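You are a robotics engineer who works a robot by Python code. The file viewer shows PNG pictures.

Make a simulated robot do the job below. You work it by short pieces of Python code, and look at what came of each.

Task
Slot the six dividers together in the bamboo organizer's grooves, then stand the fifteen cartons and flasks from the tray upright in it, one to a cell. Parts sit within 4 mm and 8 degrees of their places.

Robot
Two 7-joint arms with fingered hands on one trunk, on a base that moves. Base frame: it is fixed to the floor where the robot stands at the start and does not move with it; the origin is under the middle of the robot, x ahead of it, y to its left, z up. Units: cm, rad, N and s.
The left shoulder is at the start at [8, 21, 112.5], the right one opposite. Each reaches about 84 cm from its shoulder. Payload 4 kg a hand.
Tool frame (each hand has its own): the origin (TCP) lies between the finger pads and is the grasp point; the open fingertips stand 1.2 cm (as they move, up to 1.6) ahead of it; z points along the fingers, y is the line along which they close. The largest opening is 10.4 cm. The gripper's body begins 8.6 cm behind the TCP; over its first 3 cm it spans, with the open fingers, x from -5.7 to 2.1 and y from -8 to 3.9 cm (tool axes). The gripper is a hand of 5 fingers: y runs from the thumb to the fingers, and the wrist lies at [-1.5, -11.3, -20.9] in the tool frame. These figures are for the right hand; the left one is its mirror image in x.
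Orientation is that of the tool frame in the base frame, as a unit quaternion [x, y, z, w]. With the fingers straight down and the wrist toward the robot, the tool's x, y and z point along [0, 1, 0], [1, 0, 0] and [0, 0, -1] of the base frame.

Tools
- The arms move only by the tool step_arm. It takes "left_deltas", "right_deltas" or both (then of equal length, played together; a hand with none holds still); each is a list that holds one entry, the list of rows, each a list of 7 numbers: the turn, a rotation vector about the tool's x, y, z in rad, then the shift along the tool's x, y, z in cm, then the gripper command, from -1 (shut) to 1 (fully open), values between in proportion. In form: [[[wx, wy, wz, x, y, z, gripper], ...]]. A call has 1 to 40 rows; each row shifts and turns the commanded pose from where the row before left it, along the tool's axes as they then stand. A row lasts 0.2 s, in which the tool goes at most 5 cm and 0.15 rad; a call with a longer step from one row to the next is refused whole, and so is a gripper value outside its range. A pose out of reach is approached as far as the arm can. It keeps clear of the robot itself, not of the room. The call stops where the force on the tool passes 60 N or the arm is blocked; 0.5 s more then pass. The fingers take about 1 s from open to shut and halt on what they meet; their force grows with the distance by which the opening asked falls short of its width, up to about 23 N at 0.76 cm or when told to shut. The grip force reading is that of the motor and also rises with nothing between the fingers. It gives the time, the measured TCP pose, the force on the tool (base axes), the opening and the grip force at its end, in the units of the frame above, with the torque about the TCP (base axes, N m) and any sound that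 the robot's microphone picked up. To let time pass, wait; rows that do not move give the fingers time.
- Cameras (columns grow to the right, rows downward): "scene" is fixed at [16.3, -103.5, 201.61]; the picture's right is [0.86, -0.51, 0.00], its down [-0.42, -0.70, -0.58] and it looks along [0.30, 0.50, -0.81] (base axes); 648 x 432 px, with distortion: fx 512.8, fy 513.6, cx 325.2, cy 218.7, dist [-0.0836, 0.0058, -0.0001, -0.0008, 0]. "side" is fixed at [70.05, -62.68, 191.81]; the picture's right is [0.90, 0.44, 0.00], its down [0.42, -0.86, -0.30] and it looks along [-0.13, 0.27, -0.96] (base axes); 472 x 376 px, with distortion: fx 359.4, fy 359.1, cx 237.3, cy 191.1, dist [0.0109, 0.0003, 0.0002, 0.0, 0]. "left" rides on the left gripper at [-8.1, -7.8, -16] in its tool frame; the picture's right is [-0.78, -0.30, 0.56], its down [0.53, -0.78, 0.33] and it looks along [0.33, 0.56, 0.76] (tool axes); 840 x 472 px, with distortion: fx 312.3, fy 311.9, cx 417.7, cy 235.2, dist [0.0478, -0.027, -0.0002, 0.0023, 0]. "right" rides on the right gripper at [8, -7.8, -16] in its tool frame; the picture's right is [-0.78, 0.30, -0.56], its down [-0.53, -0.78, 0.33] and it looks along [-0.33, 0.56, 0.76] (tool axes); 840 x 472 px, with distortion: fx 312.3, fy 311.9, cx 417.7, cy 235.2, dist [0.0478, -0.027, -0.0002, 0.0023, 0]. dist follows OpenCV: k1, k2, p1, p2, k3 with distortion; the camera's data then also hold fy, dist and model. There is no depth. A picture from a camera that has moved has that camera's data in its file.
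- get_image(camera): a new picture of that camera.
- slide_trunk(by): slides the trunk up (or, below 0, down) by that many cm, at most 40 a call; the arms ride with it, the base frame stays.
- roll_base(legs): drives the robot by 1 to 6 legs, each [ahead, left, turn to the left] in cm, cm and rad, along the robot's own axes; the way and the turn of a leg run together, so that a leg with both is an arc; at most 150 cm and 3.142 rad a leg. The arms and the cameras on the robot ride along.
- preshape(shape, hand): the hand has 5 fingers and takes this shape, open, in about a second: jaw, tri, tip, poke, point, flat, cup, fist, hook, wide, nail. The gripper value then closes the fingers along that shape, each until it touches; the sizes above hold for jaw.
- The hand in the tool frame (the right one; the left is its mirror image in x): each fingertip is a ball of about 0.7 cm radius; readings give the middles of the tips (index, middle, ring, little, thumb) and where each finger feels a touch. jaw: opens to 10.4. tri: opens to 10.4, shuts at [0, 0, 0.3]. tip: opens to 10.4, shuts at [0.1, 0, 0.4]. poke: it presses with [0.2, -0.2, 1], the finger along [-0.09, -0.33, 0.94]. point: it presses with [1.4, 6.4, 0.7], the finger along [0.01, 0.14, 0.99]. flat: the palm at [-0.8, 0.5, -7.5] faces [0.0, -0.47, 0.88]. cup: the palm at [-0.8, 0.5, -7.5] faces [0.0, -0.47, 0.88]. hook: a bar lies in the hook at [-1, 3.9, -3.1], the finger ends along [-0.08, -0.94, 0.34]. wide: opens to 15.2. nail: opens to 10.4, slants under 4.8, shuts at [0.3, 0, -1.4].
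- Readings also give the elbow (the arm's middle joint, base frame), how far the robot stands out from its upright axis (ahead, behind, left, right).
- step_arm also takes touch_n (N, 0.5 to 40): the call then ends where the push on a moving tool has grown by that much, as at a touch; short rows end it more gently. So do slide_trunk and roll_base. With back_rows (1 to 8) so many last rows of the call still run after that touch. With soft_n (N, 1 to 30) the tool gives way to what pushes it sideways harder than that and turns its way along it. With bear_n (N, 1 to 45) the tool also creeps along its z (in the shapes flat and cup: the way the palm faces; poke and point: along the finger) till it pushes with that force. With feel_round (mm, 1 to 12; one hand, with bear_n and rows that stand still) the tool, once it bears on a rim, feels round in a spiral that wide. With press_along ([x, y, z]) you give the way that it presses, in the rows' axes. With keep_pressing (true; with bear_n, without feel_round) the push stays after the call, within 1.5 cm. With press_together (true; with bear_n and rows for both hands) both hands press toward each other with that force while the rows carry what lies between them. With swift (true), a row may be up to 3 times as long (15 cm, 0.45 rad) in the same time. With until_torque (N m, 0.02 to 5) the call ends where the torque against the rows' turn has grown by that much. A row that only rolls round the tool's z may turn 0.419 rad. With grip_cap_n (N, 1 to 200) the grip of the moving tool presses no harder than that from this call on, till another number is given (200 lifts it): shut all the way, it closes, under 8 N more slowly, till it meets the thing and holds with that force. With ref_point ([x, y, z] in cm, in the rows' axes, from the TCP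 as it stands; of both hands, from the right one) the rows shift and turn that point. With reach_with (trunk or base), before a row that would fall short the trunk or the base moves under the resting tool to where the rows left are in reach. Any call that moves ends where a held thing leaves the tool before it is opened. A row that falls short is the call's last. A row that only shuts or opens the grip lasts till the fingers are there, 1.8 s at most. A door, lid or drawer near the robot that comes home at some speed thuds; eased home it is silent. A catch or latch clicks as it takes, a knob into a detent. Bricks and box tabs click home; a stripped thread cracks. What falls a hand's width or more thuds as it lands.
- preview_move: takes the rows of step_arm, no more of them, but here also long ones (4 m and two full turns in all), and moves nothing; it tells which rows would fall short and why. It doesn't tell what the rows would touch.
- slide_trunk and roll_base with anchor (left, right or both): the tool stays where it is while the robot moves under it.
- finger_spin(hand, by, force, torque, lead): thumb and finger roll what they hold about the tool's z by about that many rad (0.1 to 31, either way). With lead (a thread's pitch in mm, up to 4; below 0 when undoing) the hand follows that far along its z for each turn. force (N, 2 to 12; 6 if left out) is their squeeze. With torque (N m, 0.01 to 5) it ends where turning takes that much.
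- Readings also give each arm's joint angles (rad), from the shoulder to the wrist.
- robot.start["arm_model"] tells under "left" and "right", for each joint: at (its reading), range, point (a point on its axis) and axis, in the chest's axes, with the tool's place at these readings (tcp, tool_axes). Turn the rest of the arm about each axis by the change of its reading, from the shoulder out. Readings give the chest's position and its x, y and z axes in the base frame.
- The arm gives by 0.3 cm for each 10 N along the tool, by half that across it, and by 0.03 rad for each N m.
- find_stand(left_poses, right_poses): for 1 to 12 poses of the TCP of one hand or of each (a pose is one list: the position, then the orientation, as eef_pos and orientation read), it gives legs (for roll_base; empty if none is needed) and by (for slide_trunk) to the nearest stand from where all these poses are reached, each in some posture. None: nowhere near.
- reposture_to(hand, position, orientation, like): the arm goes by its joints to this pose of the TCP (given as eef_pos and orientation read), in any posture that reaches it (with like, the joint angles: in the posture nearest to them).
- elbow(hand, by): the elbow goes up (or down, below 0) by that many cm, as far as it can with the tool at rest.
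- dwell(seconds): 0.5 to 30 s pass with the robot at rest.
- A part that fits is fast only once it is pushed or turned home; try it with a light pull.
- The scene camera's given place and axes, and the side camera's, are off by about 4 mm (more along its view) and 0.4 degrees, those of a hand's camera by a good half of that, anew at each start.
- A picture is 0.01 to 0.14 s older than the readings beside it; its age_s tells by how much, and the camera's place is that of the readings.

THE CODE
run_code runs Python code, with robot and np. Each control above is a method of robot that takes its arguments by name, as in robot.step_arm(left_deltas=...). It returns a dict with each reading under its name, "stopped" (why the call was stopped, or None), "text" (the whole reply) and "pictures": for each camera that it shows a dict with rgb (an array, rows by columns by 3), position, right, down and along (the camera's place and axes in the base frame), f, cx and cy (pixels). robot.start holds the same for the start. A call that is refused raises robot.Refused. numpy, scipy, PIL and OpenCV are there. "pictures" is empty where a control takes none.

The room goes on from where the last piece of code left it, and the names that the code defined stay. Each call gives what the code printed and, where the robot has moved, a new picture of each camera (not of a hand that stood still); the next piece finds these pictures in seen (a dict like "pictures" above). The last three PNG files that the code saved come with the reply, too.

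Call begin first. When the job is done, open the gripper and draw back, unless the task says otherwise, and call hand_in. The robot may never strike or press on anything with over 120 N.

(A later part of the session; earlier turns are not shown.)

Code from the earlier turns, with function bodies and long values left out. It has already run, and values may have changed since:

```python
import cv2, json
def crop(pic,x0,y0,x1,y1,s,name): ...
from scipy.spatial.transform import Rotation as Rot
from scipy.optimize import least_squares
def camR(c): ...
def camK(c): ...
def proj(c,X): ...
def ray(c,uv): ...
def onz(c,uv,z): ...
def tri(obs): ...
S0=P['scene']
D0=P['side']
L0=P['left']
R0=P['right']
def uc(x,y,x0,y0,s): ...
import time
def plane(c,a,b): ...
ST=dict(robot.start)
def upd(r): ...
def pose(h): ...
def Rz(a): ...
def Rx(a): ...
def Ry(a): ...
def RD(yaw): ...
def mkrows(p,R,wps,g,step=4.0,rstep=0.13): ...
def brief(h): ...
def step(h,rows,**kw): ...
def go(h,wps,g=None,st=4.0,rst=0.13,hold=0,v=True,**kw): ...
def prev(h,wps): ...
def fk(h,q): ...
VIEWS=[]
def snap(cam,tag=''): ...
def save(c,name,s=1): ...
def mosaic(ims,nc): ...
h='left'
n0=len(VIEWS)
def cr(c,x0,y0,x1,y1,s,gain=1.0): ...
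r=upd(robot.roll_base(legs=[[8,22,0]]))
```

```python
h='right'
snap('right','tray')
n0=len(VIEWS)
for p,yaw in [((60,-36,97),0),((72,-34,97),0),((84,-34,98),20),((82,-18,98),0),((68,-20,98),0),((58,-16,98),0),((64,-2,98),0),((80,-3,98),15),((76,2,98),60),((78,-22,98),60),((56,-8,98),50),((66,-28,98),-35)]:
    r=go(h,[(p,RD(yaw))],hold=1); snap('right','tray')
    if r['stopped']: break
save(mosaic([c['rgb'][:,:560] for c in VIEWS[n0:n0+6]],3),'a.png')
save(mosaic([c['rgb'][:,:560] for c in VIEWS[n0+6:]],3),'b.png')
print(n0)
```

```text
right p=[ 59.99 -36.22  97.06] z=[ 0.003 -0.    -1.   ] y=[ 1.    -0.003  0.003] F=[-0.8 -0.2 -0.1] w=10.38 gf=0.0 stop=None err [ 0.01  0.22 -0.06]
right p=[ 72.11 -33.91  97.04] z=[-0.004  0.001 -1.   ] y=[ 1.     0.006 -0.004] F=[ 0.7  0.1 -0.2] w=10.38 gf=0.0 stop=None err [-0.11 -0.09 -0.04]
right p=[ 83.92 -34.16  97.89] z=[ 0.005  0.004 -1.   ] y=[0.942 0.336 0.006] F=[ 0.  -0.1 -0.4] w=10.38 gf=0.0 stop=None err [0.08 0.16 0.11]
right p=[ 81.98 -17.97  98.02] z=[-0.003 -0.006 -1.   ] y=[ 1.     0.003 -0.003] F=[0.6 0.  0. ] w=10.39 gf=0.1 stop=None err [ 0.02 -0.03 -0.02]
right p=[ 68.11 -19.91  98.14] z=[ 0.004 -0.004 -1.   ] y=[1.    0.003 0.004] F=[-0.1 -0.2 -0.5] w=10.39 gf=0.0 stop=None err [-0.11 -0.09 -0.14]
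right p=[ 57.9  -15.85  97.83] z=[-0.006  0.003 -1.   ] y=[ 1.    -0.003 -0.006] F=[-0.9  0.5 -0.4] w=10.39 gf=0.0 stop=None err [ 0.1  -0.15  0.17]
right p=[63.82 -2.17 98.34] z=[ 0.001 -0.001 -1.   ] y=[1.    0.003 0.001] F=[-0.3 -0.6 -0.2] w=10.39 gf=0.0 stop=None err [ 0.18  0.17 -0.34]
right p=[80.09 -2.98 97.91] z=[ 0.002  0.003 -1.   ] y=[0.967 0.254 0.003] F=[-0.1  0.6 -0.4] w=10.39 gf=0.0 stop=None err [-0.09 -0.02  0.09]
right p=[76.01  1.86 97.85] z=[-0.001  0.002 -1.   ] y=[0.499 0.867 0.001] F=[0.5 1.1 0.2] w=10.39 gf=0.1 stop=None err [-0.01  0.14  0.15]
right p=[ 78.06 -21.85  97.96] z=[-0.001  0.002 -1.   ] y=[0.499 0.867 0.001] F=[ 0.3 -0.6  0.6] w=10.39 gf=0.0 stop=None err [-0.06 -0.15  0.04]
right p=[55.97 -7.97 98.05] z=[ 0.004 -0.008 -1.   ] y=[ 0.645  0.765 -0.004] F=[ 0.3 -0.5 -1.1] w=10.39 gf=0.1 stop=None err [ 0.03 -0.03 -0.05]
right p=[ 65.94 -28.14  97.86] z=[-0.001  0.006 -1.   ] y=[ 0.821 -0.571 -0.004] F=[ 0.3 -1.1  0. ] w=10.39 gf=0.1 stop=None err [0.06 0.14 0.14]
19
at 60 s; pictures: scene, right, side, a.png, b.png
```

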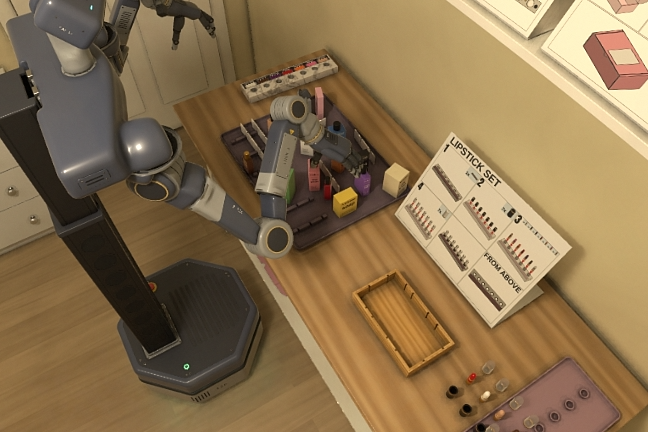

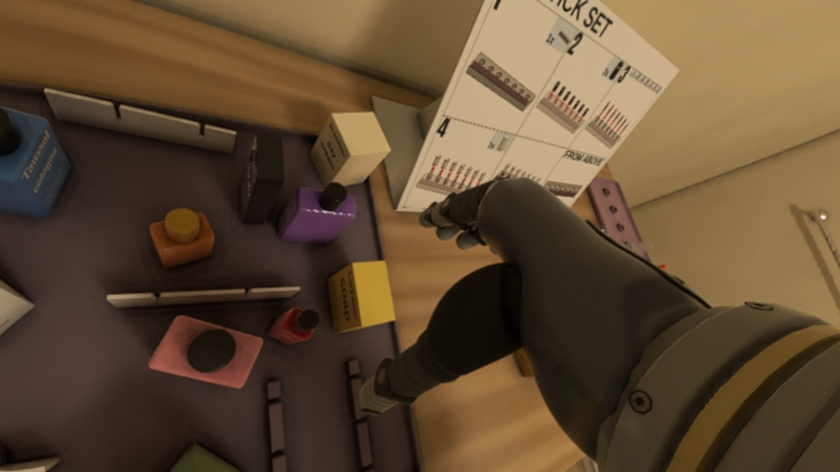

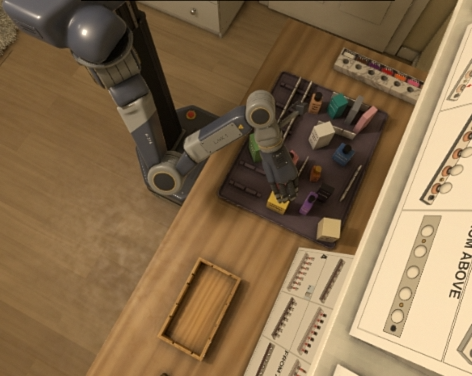

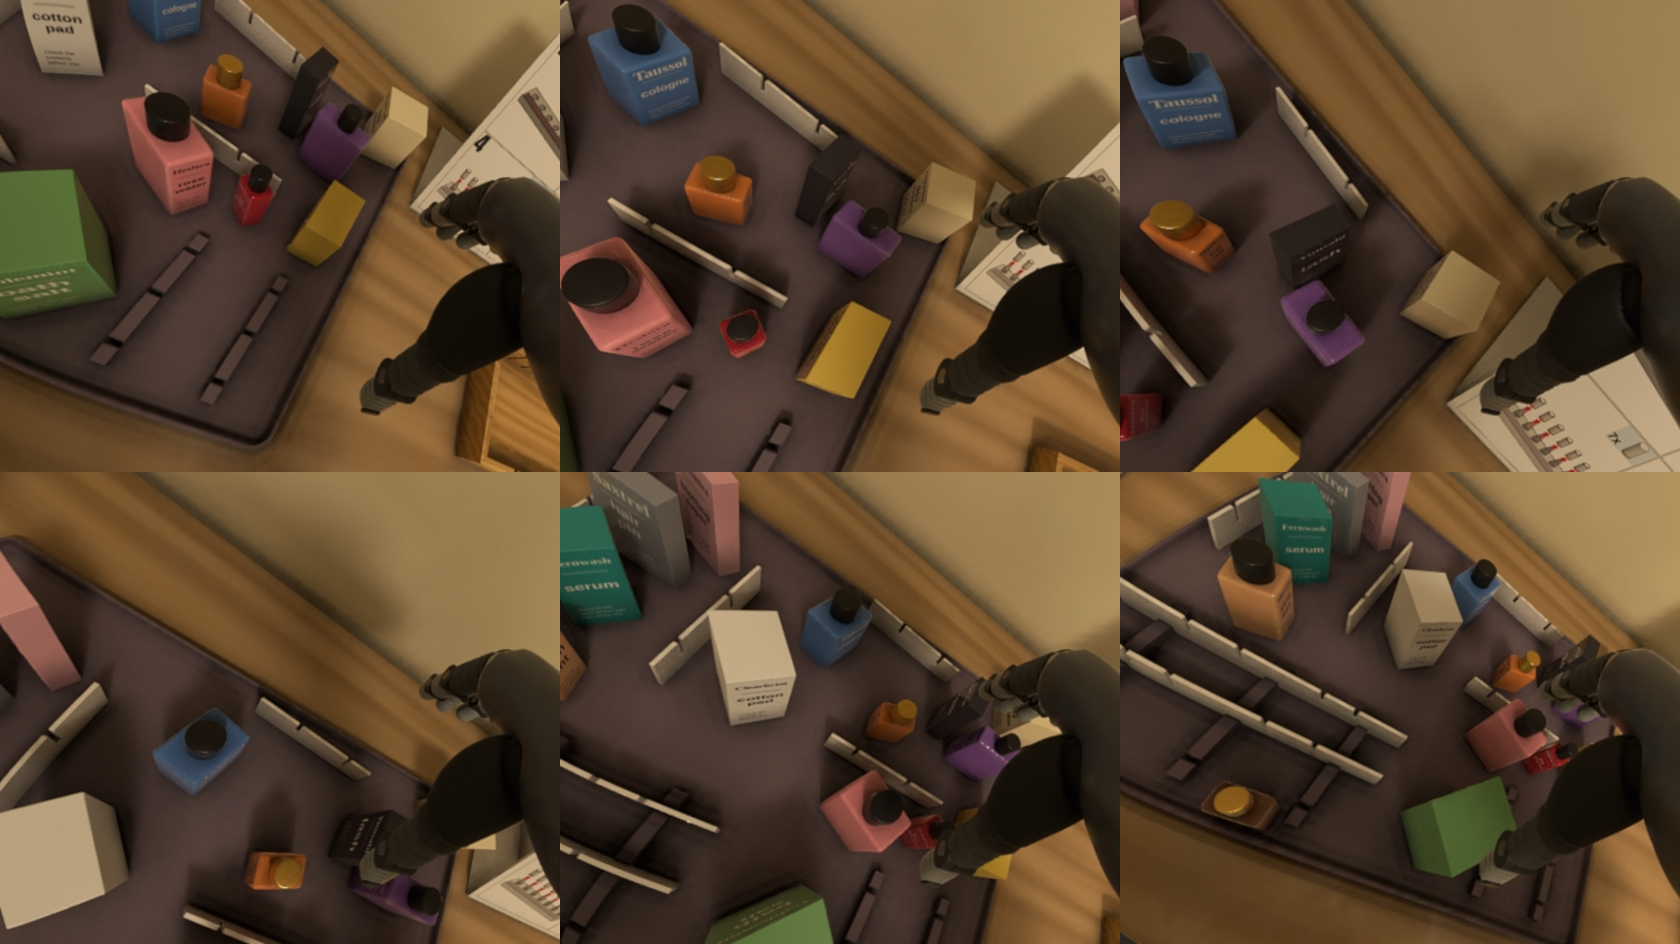

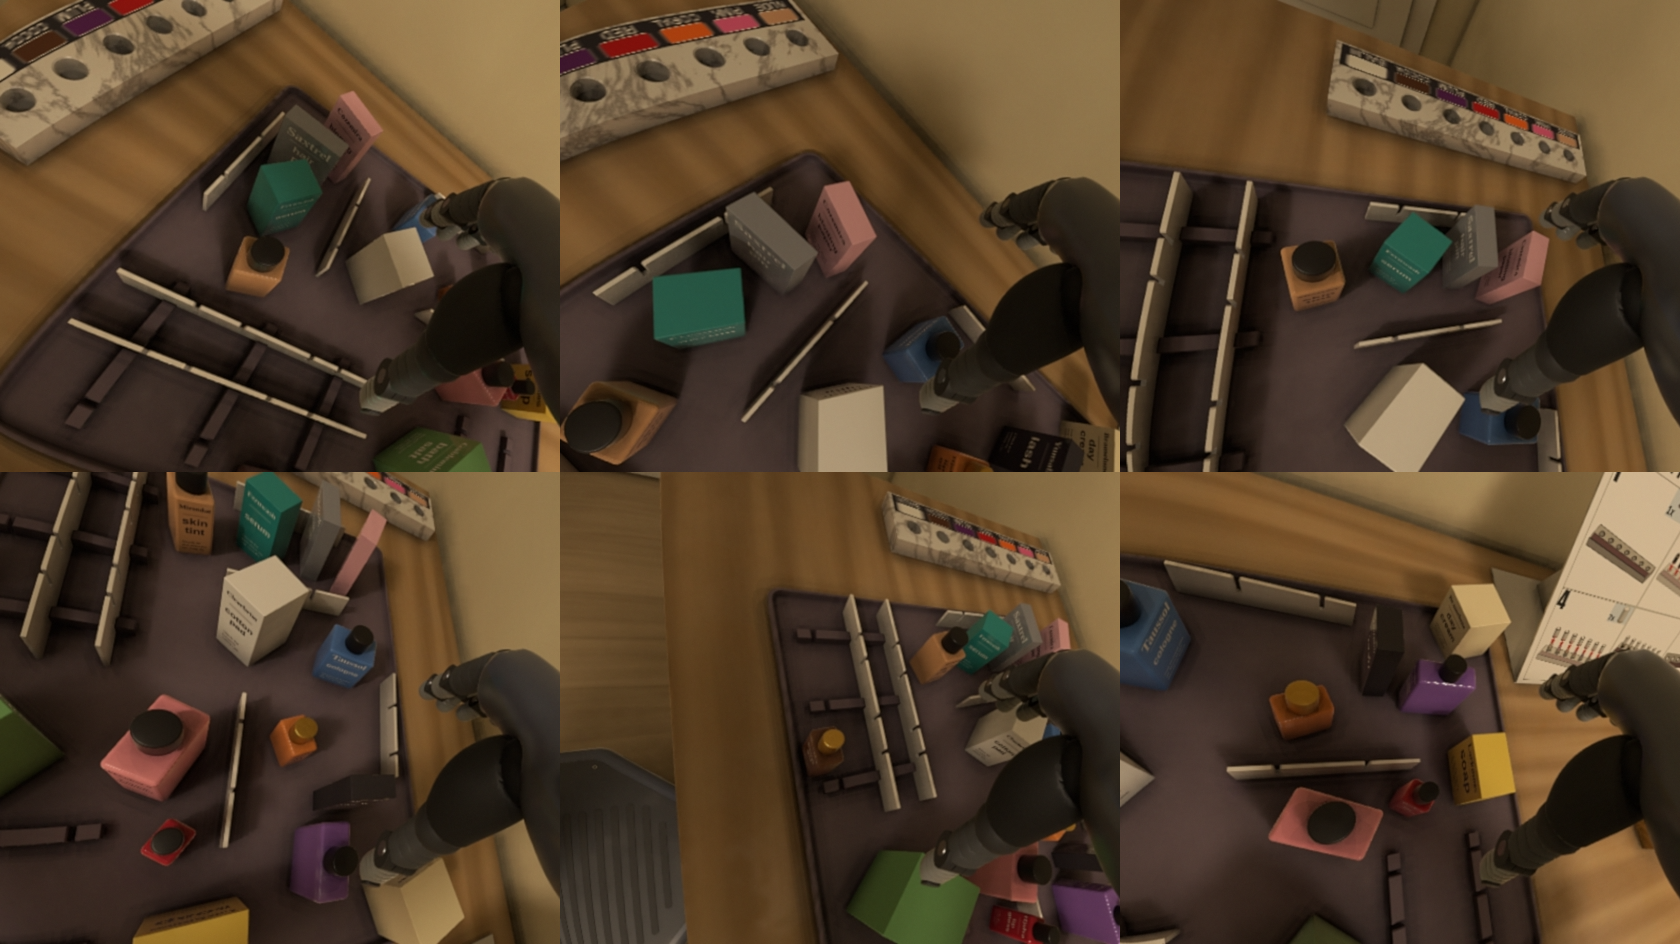

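```python
def handmask(cam):
    m=np.full((472,840),255,np.uint8)
    poly=np.array([(412,212),(440,190),(500,170),(545,178),(600,222),(720,298),(790,300),(840,318),(840,472),(590,472),(540,420),(515,362),(440,392),(400,415),(355,420),(355,375),(415,335),(440,285),(480,260),(450,252),(415,235)])
    if cam=='left': poly=poly*[-1,1]+[835,0]
    cv2.fillPoly(m,[poly.astype(np.int32)],0)
    if cam=='left': m[280:,:10]=0
    return m
HM={c:handmask(c) for c in('left','right')}
sift=cv2.SIFT_create(4000,contrastThreshold=0.015)
def feats(c):
    g=cv2.cvtColor(c['rgb'],cv2.COLOR_RGB2GRAY);g=cv2.resize(g,None,fx=2,fy=2,interpolation=cv2.INTER_CUBIC)
    k,d=sift.detectAndCompute(g,cv2.resize(HM[c['cam']],None,fx=2,fy=2,interpolation=cv2.INTER_NEAREST))
    uv=np.array([x.pt for x in k]);uv=(uv-0.25+.5)/2-.5
    d=np.sqrt(d/(d.sum(1,keepdims=True)+1e-6))
    return uv,d.astype(np.float32),np.array([x.size for x in k])
t=time.time()
FE=[feats(c) for c in VIEWS]
print([len(f[0]) for f in FE],time.time()-t)
MT=[]
for i in range(len(VIEWS)):
  for j in range(i+1,len(VIEWS)):
    a,b=VIEWS[i],VIEWS[j]
    if np.linalg.norm(a['position']-b['position'])<4: continue
    Sm=FE[i][1]@FE[j][1].T
    o=np.argsort(-Sm,1)[:,:2];r_=np.arange(len(Sm))
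    d1=np.sqrt(np.maximum(2-2*Sm[r_,o[:,0]],0));d2=np.sqrt(np.maximum(2-2*Sm[r_,o[:,1]],0))
    ok=(d1<0.8*d2)&(np.argmax(Sm,0)[o[:,0]]==r_)&(FE[i][2]<14)
    ii=r_[ok];jj=o[ok,0]
    if len(ii)==0: continue
    ra=ray(a,FE[i][0][ii]);rb=ray(b,FE[j][0][jj]);bl=b['position']-a['position']
    n=np.cross(ra,bl);n/=np.linalg.norm(n,axis=1,keepdims=True)
    e=np.abs((n*rb).sum(1))
    for k in np.where(e<0.02)[0]:
        X,_=tri([(a,FE[i][0][ii[k]]),(b,FE[j][0][jj[k]])])
        if 78<X[2]<108 and 40<X[0]<100: MT.append((i,j,FE[i][0][ii[k]],FE[j][0][jj[k]]))
print(len(MT))
from collections import Counter
print(Counter((m[0],m[1]) for m in MT).most_common(60))
```

```text
[1308, 1613, 1887, 1165, 729, 1031, 1271, 1454, 1631, 1368, 1013, 1107, 1012, 971, 1015, 1192, 1430, 1122, 1104, 1350, 992, 801, 397, 1082, 1272, 1335, 1180, 1141, 926, 959, 1487] 26.300246000289917
9813
[((6, 7), 181), ((19, 20), 169), ((23, 24), 157), ((1, 19), 154), ((19, 24), 154), ((9, 19), 145), ((6, 8), 143), ((18, 19), 143), ((18, 20), 141), ((18, 23), 140), ((18, 24), 139), ((1, 24), 136), ((9, 20), 135), ((1, 18), 131), ((4, 5), 117), ((19, 30), 117), ((20, 24), 106), ((20, 30), 106), ((4, 7), 105), ((20, 23), 103), ((17, 25), 101), ((19, 23), 101), ((3, 8), 97), ((24, 30), 96), ((1, 3), 94), ((24, 25), 94), ((5, 6), 93), ((7, 8), 93), ((26, 27), 91), ((1, 20), 88), ((9, 18), 87), ((4, 6), 85), ((5, 7), 85), ((9, 23), 81), ((8, 9), 80), ((23, 25), 79), ((5, 8), 76), ((1, 9), 75), ((1, 23), 75), ((9, 24), 75), ((16, 18), 74), ((9, 30), 72), ((27, 29), 71), ((0, 27), 69), ((16, 30), 67), ((3, 4), 64), ((3, 6), 64), ((16, 19), 63), ((1, 30), 62), ((25, 27), 62), ((18, 28), 61), ((2, 9), 58), ((2, 16), 58), ((14, 29), 58), ((18, 25), 58), ((11, 18), 57), ((15, 24), 57), ((1, 2), 55), ((2, 20), 55),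 ((23, 30), 55)]
at 60 s; pictures: none, as the robot has not moved
```

```python
CAL={'left':np.zeros(6),'right':np.zeros(6),'scene':np.zeros(6),'side':np.zeros(6)}
def corr(c,d=None,extra=None):
    if d is None: d=CAL[c['cam']]
    if extra is not None: d=d+extra
    R=camR(c);c2=dict(c)
    c2['position']=c['position']+d[3:]@R
    R2=Rot.from_rotvec(d[:3]).as_matrix().T@R
    c2['right'],c2['down'],c2['along']=R2
    return c2
I=np.array([m[0] for m in MT]);J=np.array([m[1] for m in MT])
UA=np.array([m[2] for m in MT]);UB=np.array([m[3] for m in MT])
RA=np.zeros((len(MT),3));RB=RA.copy()
for i,c in enumerate(VIEWS):
    if (I==i).any(): RA[I==i]=ray(c,UA[I==i])@camR(c).T
    if (J==i).any(): RB[J==i]=ray(c,UB[J==i])@camR(c).T
NV=len(VIEWS);VR=np.array([camR(c) for c in VIEWS]);VP=np.array([c['position'] for c in VIEWS]);isL=np.array([c['cam']=='left' for c in VIEWS])
def epi(x,pv=False):
    d=np.where(isL[:,None],x[:6],x[6:12])
    if pv: d=d+x[12:].reshape(NV,6)
    p=VP+np.einsum('ni,nij->nj',d[:,3:],VR)
    R=np.einsum('nji,njk->nik',Rot.from_rotvec(d[:,:3]).as_matrix(),VR)
    ra=np.einsum('ni,nij->nj',RA,R[I]);rb=np.einsum('ni,nij->nj',RB,R[J]);bl=p[J]-p[I]
    na=np.cross(ra,bl);nb=np.cross(rb,bl)
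    e=(na*rb).sum(1)/np.sqrt((na**2).sum(1)+(nb**2).sum(1))*312
    pr=x[:12]/np.tile([.004]*3+[.25]*3,2)*.3
    if pv: pr=np.r_[pr,(x[12:].reshape(NV,6)/([.001]*3+[.03]*3)).ravel()*.3]
    return np.r_[e,pr]
print(np.median(np.abs(epi(np.zeros(12)))))
s=least_squares(epi,np.zeros(12),loss='cauchy',f_scale=0.4,x_scale=np.tile([.004]*3+[.25]*3,2));print(s.x*np.tile([57.3]*3+[1]*3,2),np.median(np.abs(s.fun)))
s2=least_squares(lambda x:epi(x,True),np.r_[s.x,np.zeros(NV*6)],loss='cauchy',f_scale=0.4,x_scale=np.tile([.004]*3+[.25]*3,NV+2),max_nfev=25)
print(s2.x[:12]*np.tile([57.3]*3+[1]*3,2),np.median(np.abs(s2.fun)))
print(s2.x[12:].reshape(NV,6)*([57.3]*3+[1]*3))
```

```text
0.5265789244622165
[-0.088  0.285  0.099 -4.794 -2.43  -6.888 -0.01   0.065  0.057  4.692 -2.75  -6.704] 0.3072333880982278
[-0.102  0.202  0.097  0.091  0.432 -0.285 -0.01  -0.085  0.007 -0.04   0.1   -0.126] 0.12901216729327167
[[-0.037  0.276  0.055 -0.194  0.012  0.056]
 [ 0.012  0.002  0.01   0.112  0.013 -0.004]
 [ 0.004  0.033 -0.001  0.009 -0.007  0.005]
 [ 0.022  0.106  0.069  0.001  0.192 -0.023]
 [-0.035  0.116 -0.022  0.003  0.012 -0.007]
 [ 0.019 -0.027 -0.005 -0.012  0.028 -0.068]
 [ 0.058  0.039  0.001 -0.011  0.162  0.022]
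 [-0.075 -0.019 -0.037 -0.023 -0.028  0.007]
 [-0.022 -0.023 -0.     0.12  -0.068  0.016]
 [ 0.07  -0.012 -0.044  0.009 -0.085 -0.002]
 [ 0.049 -0.195  0.006  0.126 -0.009  0.031]
 [-0.017  0.048 -0.04  -0.088 -0.006 -0.014]
 [ 0.008 -0.024 -0.012 -0.02  -0.069  0.017]
 [-0.006  0.027  0.044  0.112  0.002 -0.052]
 [ 0.044 -0.01   0.032  0.019  0.011 -0.008]
 [-0.048 -0.1    0.014 -0.022  0.052 -0.037]
 [ 0.069 -0.002 -0.035 -0.008  0.004 -0.037]
 [-0.093 -0.    -0.08   0.021 -0.004  0.035]
 [-0.051  0.028  0.088 -0.022  0.039  0.07 ]
 [ 0.017 -0.023 -0.058  0.052  0.1    0.063]
 [-0.014  0.099 -0.011 -0.015  0.124  0.007]
 [ 0.044  0.004 -0.061  0.03  -0.004  0.007]
 [ 0.03  -0.09  -0.032 -0.006 -0.003 -0.008]
 [-0.003 -0.001  0.013  0.018 -0.065  0.114]
 [ 0.013 -0.008  0.008  0.059 -0.03   0.026]
 [ 0.077 -0.016 -0.068 -0.017  0.011 -0.017]
 [-0.026 -0.072  0.025  0.04  -0.012 -0.034]
 [-0.011  0.015  0.089 -0.019  0.002  0.022]
 [-0.069  0.007  0.008 -0.03   0.021 -0.057]
 [-0.028 -0.012  0.144  0.003 -0.063 -0.048]
 [-0.016  0.011  0.043 -0.01  -0.007 -0.008]]
at 60 s; pictures: none, as the robot has not moved
```

```python
for cam in('left','right'):
    A=[np.r_[c['tR'].T@(c['position']-c['tp']),Rot.from_matrix(c['tR'].T@camR(c).T).as_rotvec()] for c in VIEWS if c['cam']==cam]
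    print(cam,np.mean(A,0),np.std(A,0)*1000)
h='right'
T=[]
for k in range(8):
    d=[0,0,0,0.5 if k%2==0 else -0.5,0,0,1]
    r=step(h,[d]+[[0,0,0,0,0,0,1]]*2)
    c=dict(r['pictures']['right']);c['cam']='right'
    T.append(c)
    pf,Rf,_=fk(h,ST['right_joint angles'])
    print(pose(h)[0],np.array(ST['right_orientation']),pf+ST['chest position'],np.array(ST['right_joint angles']),ST['chest position'],ST['time_s'])
def shift(a,b):
    ga=cv2.cvtColor(a['rgb'],cv2.COLOR_RGB2GRAY);gb=cv2.cvtColor(b['rgb'],cv2.COLOR_RGB2GRAY)
    p0=cv2.goodFeaturesToTrack(ga,200,0.03,8,mask=HM[a['cam']])
    p1,st,_=cv2.calcOpticalFlowPyrLK(ga,gb,p0,None)
    d=(p1-p0).reshape(-1,2)[st.ravel()>0];return np.median(d,0),np.std(d,0)
for k in range(2,8): print(k,shift(T[k-2],T[k]),(proj(T[k],[75,-25,83])-proj(T[k-2],[75,-25,83])))
```

```text
left [ -8.131  -7.822 -15.95   -0.674  -0.672  -2.507] [59.794 68.506 99.83   2.188  2.305  0.99 ]
right [  8.021  -7.79  -15.877  -0.674   0.672   2.506] [76.156 79.506 71.155  2.057  1.941  1.566]
Traceback (most recent call last):
  File "code15", line 10, in <module>
    c=dict(r['pictures']['right']);c['cam']='right'
           ~~~~~~~~~~~~~^^^^^^^^^
KeyError: 'right'
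at 61 s; pictures: scene, right, side
```

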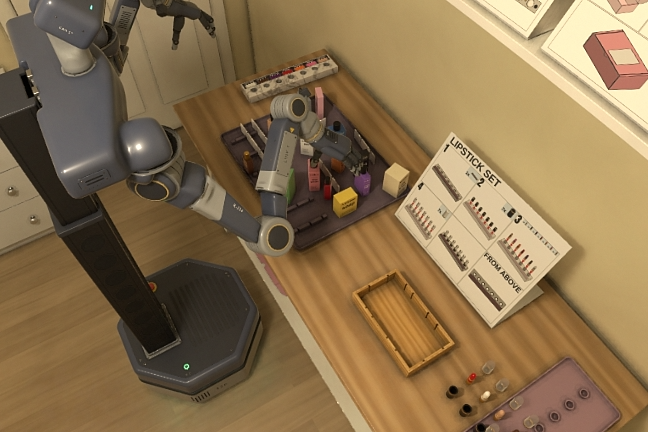

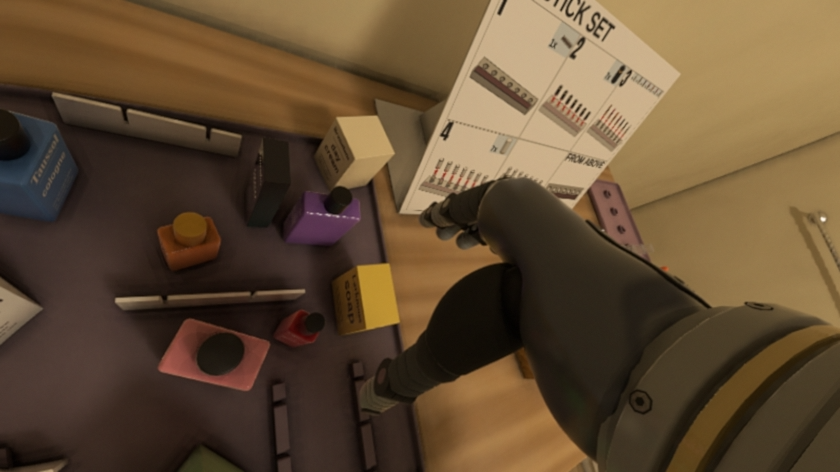

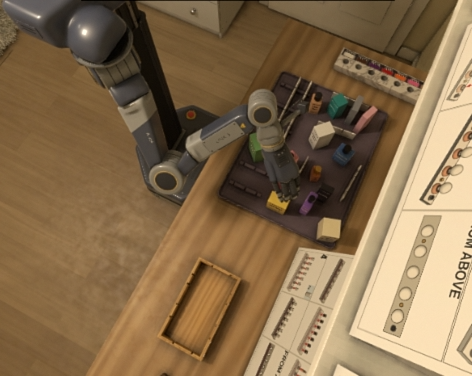

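```python
T=[]
for k in range(8):
    d=[0,0,0,-0.5 if k%2==0 else 0.5,0,0,1]
    r=step(h,[d]+[[0,0,0,0,0,0,1]]*2)
    c=dict(robot.get_image(camera='right')['pictures']['right']);c['cam']='right'
    T.append(c)
    pf,Rf,_=fk(h,ST['right_joint angles'])
    print(pose(h)[0],np.array(ST['right_orientation']),c['position'],c['along'],np.array(ST['right_joint angles']),ST['chest position'],ST['time_s'])
def shift(a,b):
    ga=cv2.cvtColor(a['rgb'],cv2.COLOR_RGB2GRAY);gb=cv2.cvtColor(b['rgb'],cv2.COLOR_RGB2GRAY)
    p0=cv2.goodFeaturesToTrack(ga,200,0.03,8,mask=HM[a['cam']])
    p1,st,_=cv2.calcOpticalFlowPyrLK(ga,gb,p0,None)
    d=(p1-p0).reshape(-1,2)[st.ravel()>0];return np.median(d,0),np.std(d,0)
for k in range(2,8): print(k,shift(T[k-2],T[k]),(proj(T[k],[75,-25,83])-proj(T[k-2],[75,-25,83])))
```

```text
[ 66.15 -27.96  97.99] [ 0.886  0.464  0.    -0.003] [ 64.33 -17.05 113.76] [ 0.266 -0.586 -0.765] [ 0.538  0.789 -1.016  1.784  0.113 -1.888  1.096] [14.48, -8.44, 124.22] 61.2
[ 66.36 -27.57  97.86] [ 0.886  0.464  0.    -0.003] [ 64.59 -16.57 113.84] [ 0.266 -0.587 -0.765] [ 0.522  0.796 -1.011  1.77   0.113 -1.888  1.105] [14.5, -8.43, 124.22] 61.9
[ 66.01 -28.03  97.81] [ 0.886  0.464  0.    -0.003] [ 64.27 -17.09 113.84] [ 0.265 -0.586 -0.766] [ 0.539  0.785 -1.014  1.785  0.11  -1.888  1.094] [14.48, -8.44, 124.22] 62.6
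[ 66.22 -27.67  97.98] [ 0.886  0.464  0.    -0.003] [ 64.56 -16.68 113.79] [ 0.265 -0.587 -0.765] [ 0.522  0.794 -1.009  1.773  0.112 -1.89   1.103] [14.48, -8.44, 124.22] 63.5
[ 66.18 -27.94  97.98] [ 0.886  0.464  0.    -0.003] [ 64.26 -17.08 113.82] [ 0.267 -0.587 -0.765] [ 0.538  0.785 -1.012  1.784  0.11  -1.887  1.093] [14.48, -8.44, 124.22] 64.2
[ 66.33 -27.63  97.92] [ 0.886  0.464  0.    -0.003] [ 64.58 -16.61 113.92] [ 0.265 -0.587 -0.765] [ 0.518  0.792 -1.007  1.77   0.11  -1.888  1.101] [14.48, -8.44, 124.22] 65.0
[ 66.24 -28.09  97.82] [ 0.886  0.464  0.    -0.003] [ 64.34 -17.18 113.82] [ 0.266 -0.587 -0.765] [ 0.538  0.785 -1.009  1.782  0.108 -1.887  1.089] [14.47, -8.45, 124.22] 65.7
[ 66.4  -27.58  97.9 ] [ 0.886  0.464  0.    -0.003] [ 64.53 -16.63 113.93] [ 0.266 -0.587 -0.765] [ 0.517  0.792 -1.005  1.768  0.108 -1.888  1.1  ] [14.49, -8.43, 124.22] 66.5
2 (array([-0.135, -0.615], dtype=float32), array([0.537, 0.329], dtype=float32)) [[-0.514 -0.306]]
3 (array([-0.543, -0.425], dtype=float32), array([0.528, 0.366], dtype=float32)) [[-0.744 -0.575]]
4 (array([0.139, 0.454], dtype=float32), array([0.535, 0.279], dtype=float32)) [[-0.182  0.331]]
5 (array([0.523, 0.125], dtype=float32), array([0.289, 0.283], dtype=float32)) [[0.094 0.292]]
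6 (array([-0.28 ,  0.095], dtype=float32), array([0.456, 0.217], dtype=float32)) [[-1.083  0.15 ]]
7 (array([0.267, 0.421], dtype=float32), array([0.496, 0.482], dtype=float32)) [[-0.158 -0.079]]
at 67 s; pictures: scene, side
```

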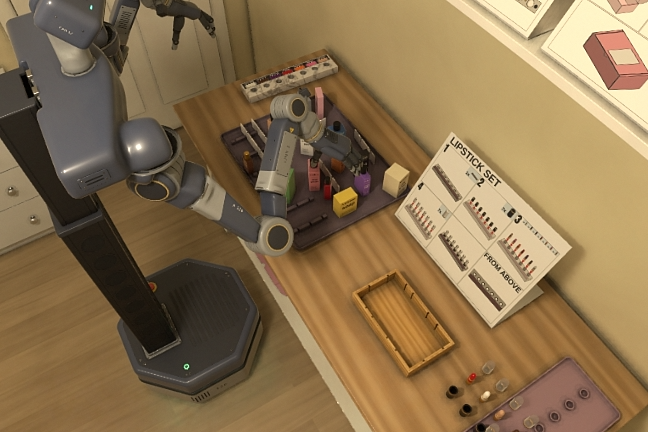

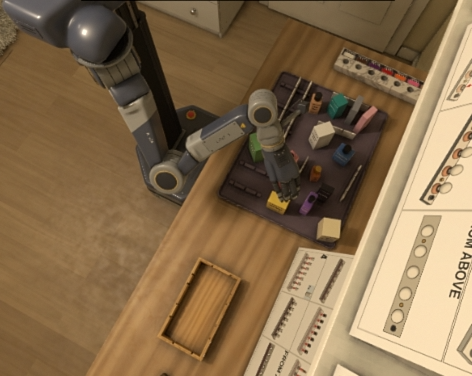

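```python
def still(s=0.5): return upd(robot.dwell(seconds=s))
n1=len(VIEWS)
for p,R in [((62,-22,104),Ry(-25)@RD(0)),((76,-14,102),Ry(25)@RD(0)),((72,-4,102),Rx(25)@RD(0)),((70,-30,102),Rx(-28)@RD(0)),((70,-10,102),Rx(-28)@Ry(20)@RD(0)),((60,-30,102),Rx(20)@Ry(-15)@RD(20))]:
    r=go('right',[(p,R)],hold=1); still(); snap('right','tilt')
    if r['stopped']: break
go('right',[((55,-35,106),RD(0))])
for p,R in [((60,8,104),RD(0)),((62,0,104),Ry(-22)@RD(0)),((74,0,102),Ry(25)@RD(0)),((72,6,102),Rx(25)@RD(0)),((72,0,102),Rx(-25)@RD(0)),((80,16,99),RD(-20)),((82,-2,99),RD(-10))]:
    r=go('left',[(p,R)],hold=1); still(); snap('left','tilt')
    if r['stopped']: break
go('left',[((60,14,108),RD(0))])
print(n1,len(VIEWS))
```

```text
right p=[ 62.01 -22.12 103.98] z=[ 0.424 -0.002 -0.906] y=[ 0.906 -0.002  0.424] F=[-0.1 -0.1  0.5] w=10.39 gf=0.0 stop=None err [-0.01  0.12  0.02]
right p=[ 75.98 -13.66 101.98] z=[-0.422  0.    -0.906] y=[ 0.906 -0.001 -0.422] F=[-0.2  0.  -0.5] w=10.39 gf=0.0 stop=None err [ 0.02 -0.34  0.02]
right p=[ 71.9   -4.26 102.11] z=[-0.001  0.417 -0.909] y=[1.    0.003 0.001] F=[-0.3  0.3  1.2] w=10.39 gf=0.1 stop=None err [ 0.1   0.26 -0.11]
right p=[ 69.95 -30.02 101.69] z=[-0.002 -0.46  -0.888] y=[ 1.    -0.003 -0.001] F=[-1.  -0.3  0.3] w=10.39 gf=0.0 stop=None err [0.05 0.02 0.31]
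right p=[ 69.97  -9.88 102.01] z=[-0.34  -0.445 -0.829] y=[ 0.941 -0.157 -0.301] F=[ 0.1  0.2 -0.3] w=10.39 gf=0.0 stop=None err [ 0.03 -0.12 -0.01]
right p=[ 59.92 -30.16 102.11] z=[ 0.261  0.332 -0.907] y=[0.907 0.239 0.348] F=[ 0.4 -0.4  0.1] w=10.39 gf=0.1 stop=None err [ 0.08  0.16 -0.11]
right p=[ 54.96 -35.03 105.91] z=[ 0.001  0.004 -1.   ] y=[ 1.    -0.006  0.001] F=[ 0.   0.  -0.2] w=10.39 gf=0.0 stop=None err [0.04 0.03 0.09]
left p=[ 60.2    7.92 103.97] z=[ 0.     0.003 -1.   ] y=[ 1.    -0.003 -0.   ] F=[ 0.5 -0.3 -0.5] w=10.37 gf=0.1 stop=None err [-0.2   0.08  0.03]
left p=[ 62.06   0.02 103.92] z=[ 0.374 -0.006 -0.928] y=[0.928 0.007 0.374] F=[0.3 0.  0.5] w=10.37 gf=0.1 stop=None err [-0.06 -0.02  0.08]
left p=[ 73.85   0.09 102.04] z=[-0.425  0.008 -0.905] y=[ 0.905  0.002 -0.425] F=[0.3 1.  0.1] w=10.38 gf=0.1 stop=None err [ 0.15 -0.09 -0.04]
left p=[ 71.88   6.07 101.95] z=[-0.     0.42  -0.908] y=[1.    0.001 0.   ] F=[-0.3 -0.5 -0.1] w=10.38 gf=0.2 stop=None err [ 0.12 -0.07  0.05]
left p=[ 72.17   0.16 101.86] z=[-0.004 -0.426 -0.905] y=[ 1.    -0.001 -0.004] F=[-0.5  0.3  0.1] w=10.38 gf=0.0 stop=None err [-0.17 -0.16  0.14]
left p=[80.04 15.91 99.24] z=[ 0.007 -0.003 -1.   ] y=[ 0.938 -0.345  0.007] F=[-0.5 -1.1  0.2] w=10.38 gf=0.1 stop=None err [-0.04  0.09 -0.24]
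left p=[81.89 -1.94 98.85] z=[ 0.002  0.004 -1.   ] y=[ 0.985 -0.17   0.001] F=[-0.5  0.1 -0.6] w=10.38 gf=0.0 stop=None err [ 0.11 -0.06  0.15]
left p=[ 59.92  14.13 108.05] z=[ 0.  0. -1.] y=[1. 0. 0.] F=[-1.1  0.4 -0.2] w=10.38 gf=0.0 stop=None err [ 0.08 -0.13 -0.05]
31 44
at 102 s; pictures: scene, right, left, side
```

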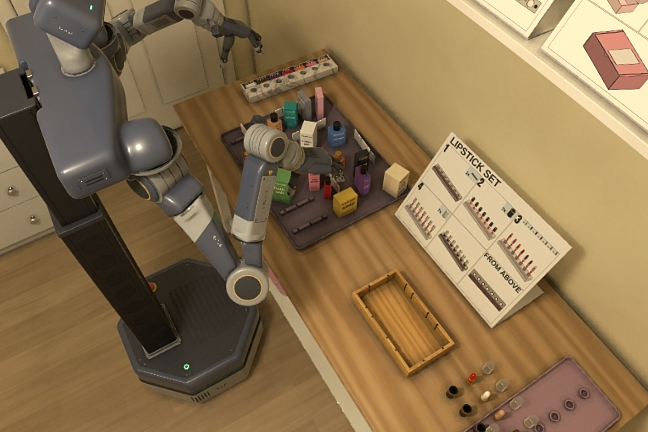

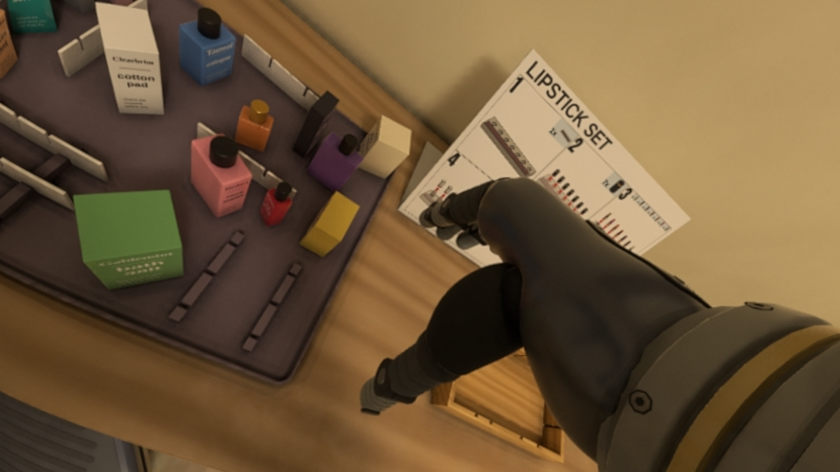

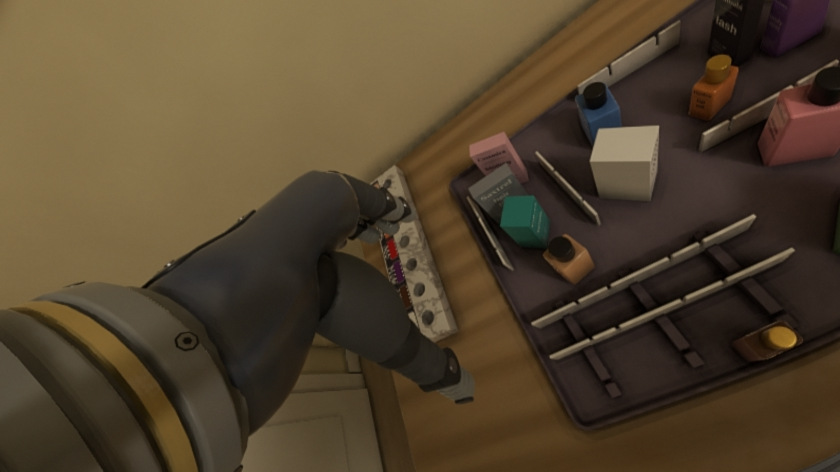

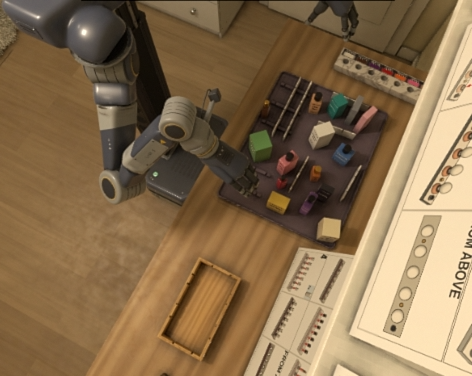

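```python
Z0=80.4
def initbox(c,top,bot,k,h=None):
    if h is None:
        B=onz(c,bot,Z0);d=ray(c,top[k])[0];t=(B[:2]-c['position'][:2])@d[:2]/(d[:2]@d[:2]);z=c['position'][2]+t*d[2]
    else: z=Z0+h
    T=onz(c,top,z)[:,:2];ctr=T.mean(0)
    a=(T[1]-T[0]+T[2]-T[3])/2;b=(T[3]-T[0]+T[2]-T[1])/2
    if np.linalg.norm(a)<np.linalg.norm(b): a,b=b,a
    return np.array([ctr[0],ctr[1],Z0,np.arctan2(a[1],a[0]),np.linalg.norm(a),np.linalg.norm(b),z-Z0])
L0['cam']='left';R0['cam']='right';S0['cam']='scene';D0['cam']='side'
u=lambda pts:[uc(x,y,400,0,2.5) for x,y in pts]
OB={}
for n,top,bot,k in [('white',[(314,463),(430,467),(405,548),(296,533)],(443,609),2),('teal',[(135,596),(186,597),(175,665),(121,661)],(236,695),2),
 ('grey',[(135,522),(147,540),(72,590),(61,572)],(208,592),1),('pinkbox',[(64,474),(135,450),(132,473),(66,500)],(204,543),2),
 ('black',[(572,151),(617,124),(670,165),(623,195)],(624,320),3),('purple',[(697,163),(728,192),(864,114),(830,88)],(716,296),1),
 ('rose',[(666,413),(842,376),(860,442),(678,476)],(820,535),2),('red',[(858,328),(930,322),(940,363),(860,368)],(897,435),2),
 ('orange',[(523,373),(563,396),(617,336),(580,318)],(566,436),1),('blue',[(293,385),(352,349),(364,394),(310,427)],(397,465),2),
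 ('tan',[(205,727),(252,687),(278,725),(235,765)],(325,748),2),('yellow',[(1022,138),(935,192),(1050,272),(1135,215)],(1012,368),2)]:
    OB[n]=initbox(L0,u(top),u([bot])[0],k)
OB['brown']=initbox(L0,u([(570,938),(651,903),(683,948),(606,986)]),None,0,h=5)
u2=lambda pts:[(x+280,y) for x,y in pts]
OB['cream']=initbox(VIEWS[10],u2([(270,3),(310,9),(277,41),(239,37)]),(316+280,63),1)
OB['green']=initbox(VIEWS[17],u2([(835-560,974-944),(905-560,925-944),(945-560,945-944),(878-560,998-944)]),(886-560+280,1064-944),3)
OB['green']=initbox(VIEWS[10],u2([(264,289),(341,305),(324,396),(243,358)]),None,0,h=OB['green'][6])
def initdiv(c,a,b,H=3.1):
    A,B=onz(c,[a,b],Z0+H);d=B-A
    return np.array([(A[0]+B[0])/2,(A[1]+B[1])/2,Z0,np.arctan2(d[1],d[0]),np.linalg.norm(d),0.3,H])
OB['L1']=initdiv(L0,*u([(217,955),(692,745)]));OB['L2']=initdiv(L0,*u([(186,879),(623,665)]))
OB['S1']=initdiv(L0,*u([(540,476),(840,320)]));OB['S2']=initdiv(L0,*u([(304,344),(516,209)]))
OB['S3']=initdiv(VIEWS[13],uc(447,110,410,90,4),uc(748,400,410,90,4));OB['S4']=initdiv(VIEWS[13],uc(122,345,410,90,4),uc(280,665,410,90,4))
FL=['purple','rose','red','orange','blue','tan','brown']
def show(OB):
    for n,o in OB.items(): print(f"{n:8s} x {o[0]:6.2f} y {o[1]:7.2f} z {o[2]:6.2f} yaw {np.degrees(o[3]):7.1f}  {o[4]:5.2f} x {o[5]:5.2f} h {o[6]:5.2f}")
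show(OB)
SG=np.array([[sx,sy,sz] for sx in(-1,1) for sy in(-1,1) for sz in(-1,1)],float)
ED=[(i,j) for i in range(8) for j in range(i+1,8) if np.abs(SG[i]-SG[j]).sum()==2]
def corners(o):
    return np.array([o[0],o[1],o[2]+o[6]/2])+(SG*o[4:7]/2)@Rz(np.degrees(o[3])).T
def overlay(c,OBs,box=None,s=2,gain=1.3,segs=()):
    x0,y0,x1,y1=box or (0,0,c['rgb'].shape[1],c['rgb'].shape[0]);x0=max(0,x0);y0=max(0,y0)
    im=cr(c,x0,y0,x1,y1,s,gain).copy();R=camR(c)
    def line(A,B,col):
        X=A+np.linspace(0,1,8)[:,None]*(B-A);Xc=(X-c['position'])@R.T
        if (Xc[:,2]<1).any() or (np.hypot(Xc[:,0],Xc[:,1])/Xc[:,2]>1.7).any(): return
        q=((proj(c,X)-[x0,y0]+.5)*s-.5)*16
        cv2.polylines(im,[q.astype(np.int32)],False,col,1,cv2.LINE_AA,4)
    for n,o in OBs.items():
        C=corners(o);Ro=Rz(np.degrees(o[3]));v=Ro.T@(c['position']-C.mean(0))
        for i,j in ED:
            m=(SG[i]+SG[j])/2
            if any(m[k]!=0 and v[k]*m[k]>o[4+k]/2 for k in range(3)): line(C[i],C[j],(0,255,255))
    for A,B in segs: line(np.array(A,float),np.array(B,float),(0,255,0))
    return im
save(mosaic([overlay(VIEWS[18],OB,(0,0,430,400)),overlay(VIEWS[0],OB,(420,20,840,420))],2),'a.png')
```

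```text
white    x  72.02 y   -4.80 z  80.40 yaw  -134.3   5.40 x  4.07 h  9.31
teal     x  72.57 y    7.72 z  80.40 yaw   144.0   3.93 x  3.33 h  8.38
grey     x  78.28 y    8.49 z  80.40 yaw    89.4   5.57 x  1.60 h  9.04
pinkbox  x  82.33 y    6.10 z  80.40 yaw  -109.4   4.79 x  1.70 h 10.67
black    x  79.95 y  -22.44 z  80.40 yaw   176.5   3.81 x  1.96 h  9.69
purple   x  77.26 y  -27.52 z  80.40 yaw   -96.3   5.26 x  2.20 h  7.67
rose     x  65.73 y  -18.04 z  80.40 yaw  -115.3   5.29 x  2.91 h  8.90
red      x  66.97 y  -24.47 z  80.40 yaw  -128.8   2.19 x  1.90 h  6.01
orange   x  75.59 y  -17.05 z  80.40 yaw   -72.3   3.68 x  2.26 h  4.20
blue     x  79.54 y   -6.99 z  80.40 yaw   -94.4   3.26 x  3.09 h  8.30
tan      x  65.54 y    5.87 z  80.40 yaw   -77.0   3.11 x  2.48 h  7.58
yellow   x  68.88 y  -31.16 z  80.40 yaw   178.2   5.32 x  3.53 h  6.60
brown    x  51.48 y   -3.25 z  80.40 yaw   -85.9   3.17 x  1.79 h  5.00
cream    x  86.21 y  -32.77 z  80.40 yaw  -159.4   5.34 x  4.46 h  7.55
green    x  55.80 y  -16.95 z  80.40 yaw   135.7   5.92 x  5.33 h  9.23
L1       x  57.12 y    1.93 z  80.40 yaw   -89.7  23.55 x  0.30 h  3.10
L2       x  61.16 y    1.93 z  80.40 yaw   -89.6  23.56 x  0.30 h  3.10
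S1       x  70.80 y  -19.06 z  80.40 yaw   -93.6  12.94 x  0.30 h  3.10
S2       x  86.94 y  -14.44 z  80.40 yaw   -94.8  13.10 x  0.30 h  3.10
S3       x  75.71 y    1.07 z  80.40 yaw  -176.4  13.09 x  0.30 h  3.10
S4       x  76.08 y   13.31 z  80.40 yaw   179.6  13.00 x  0.30 h  3.10
at 102 s; pictures: a.png
```

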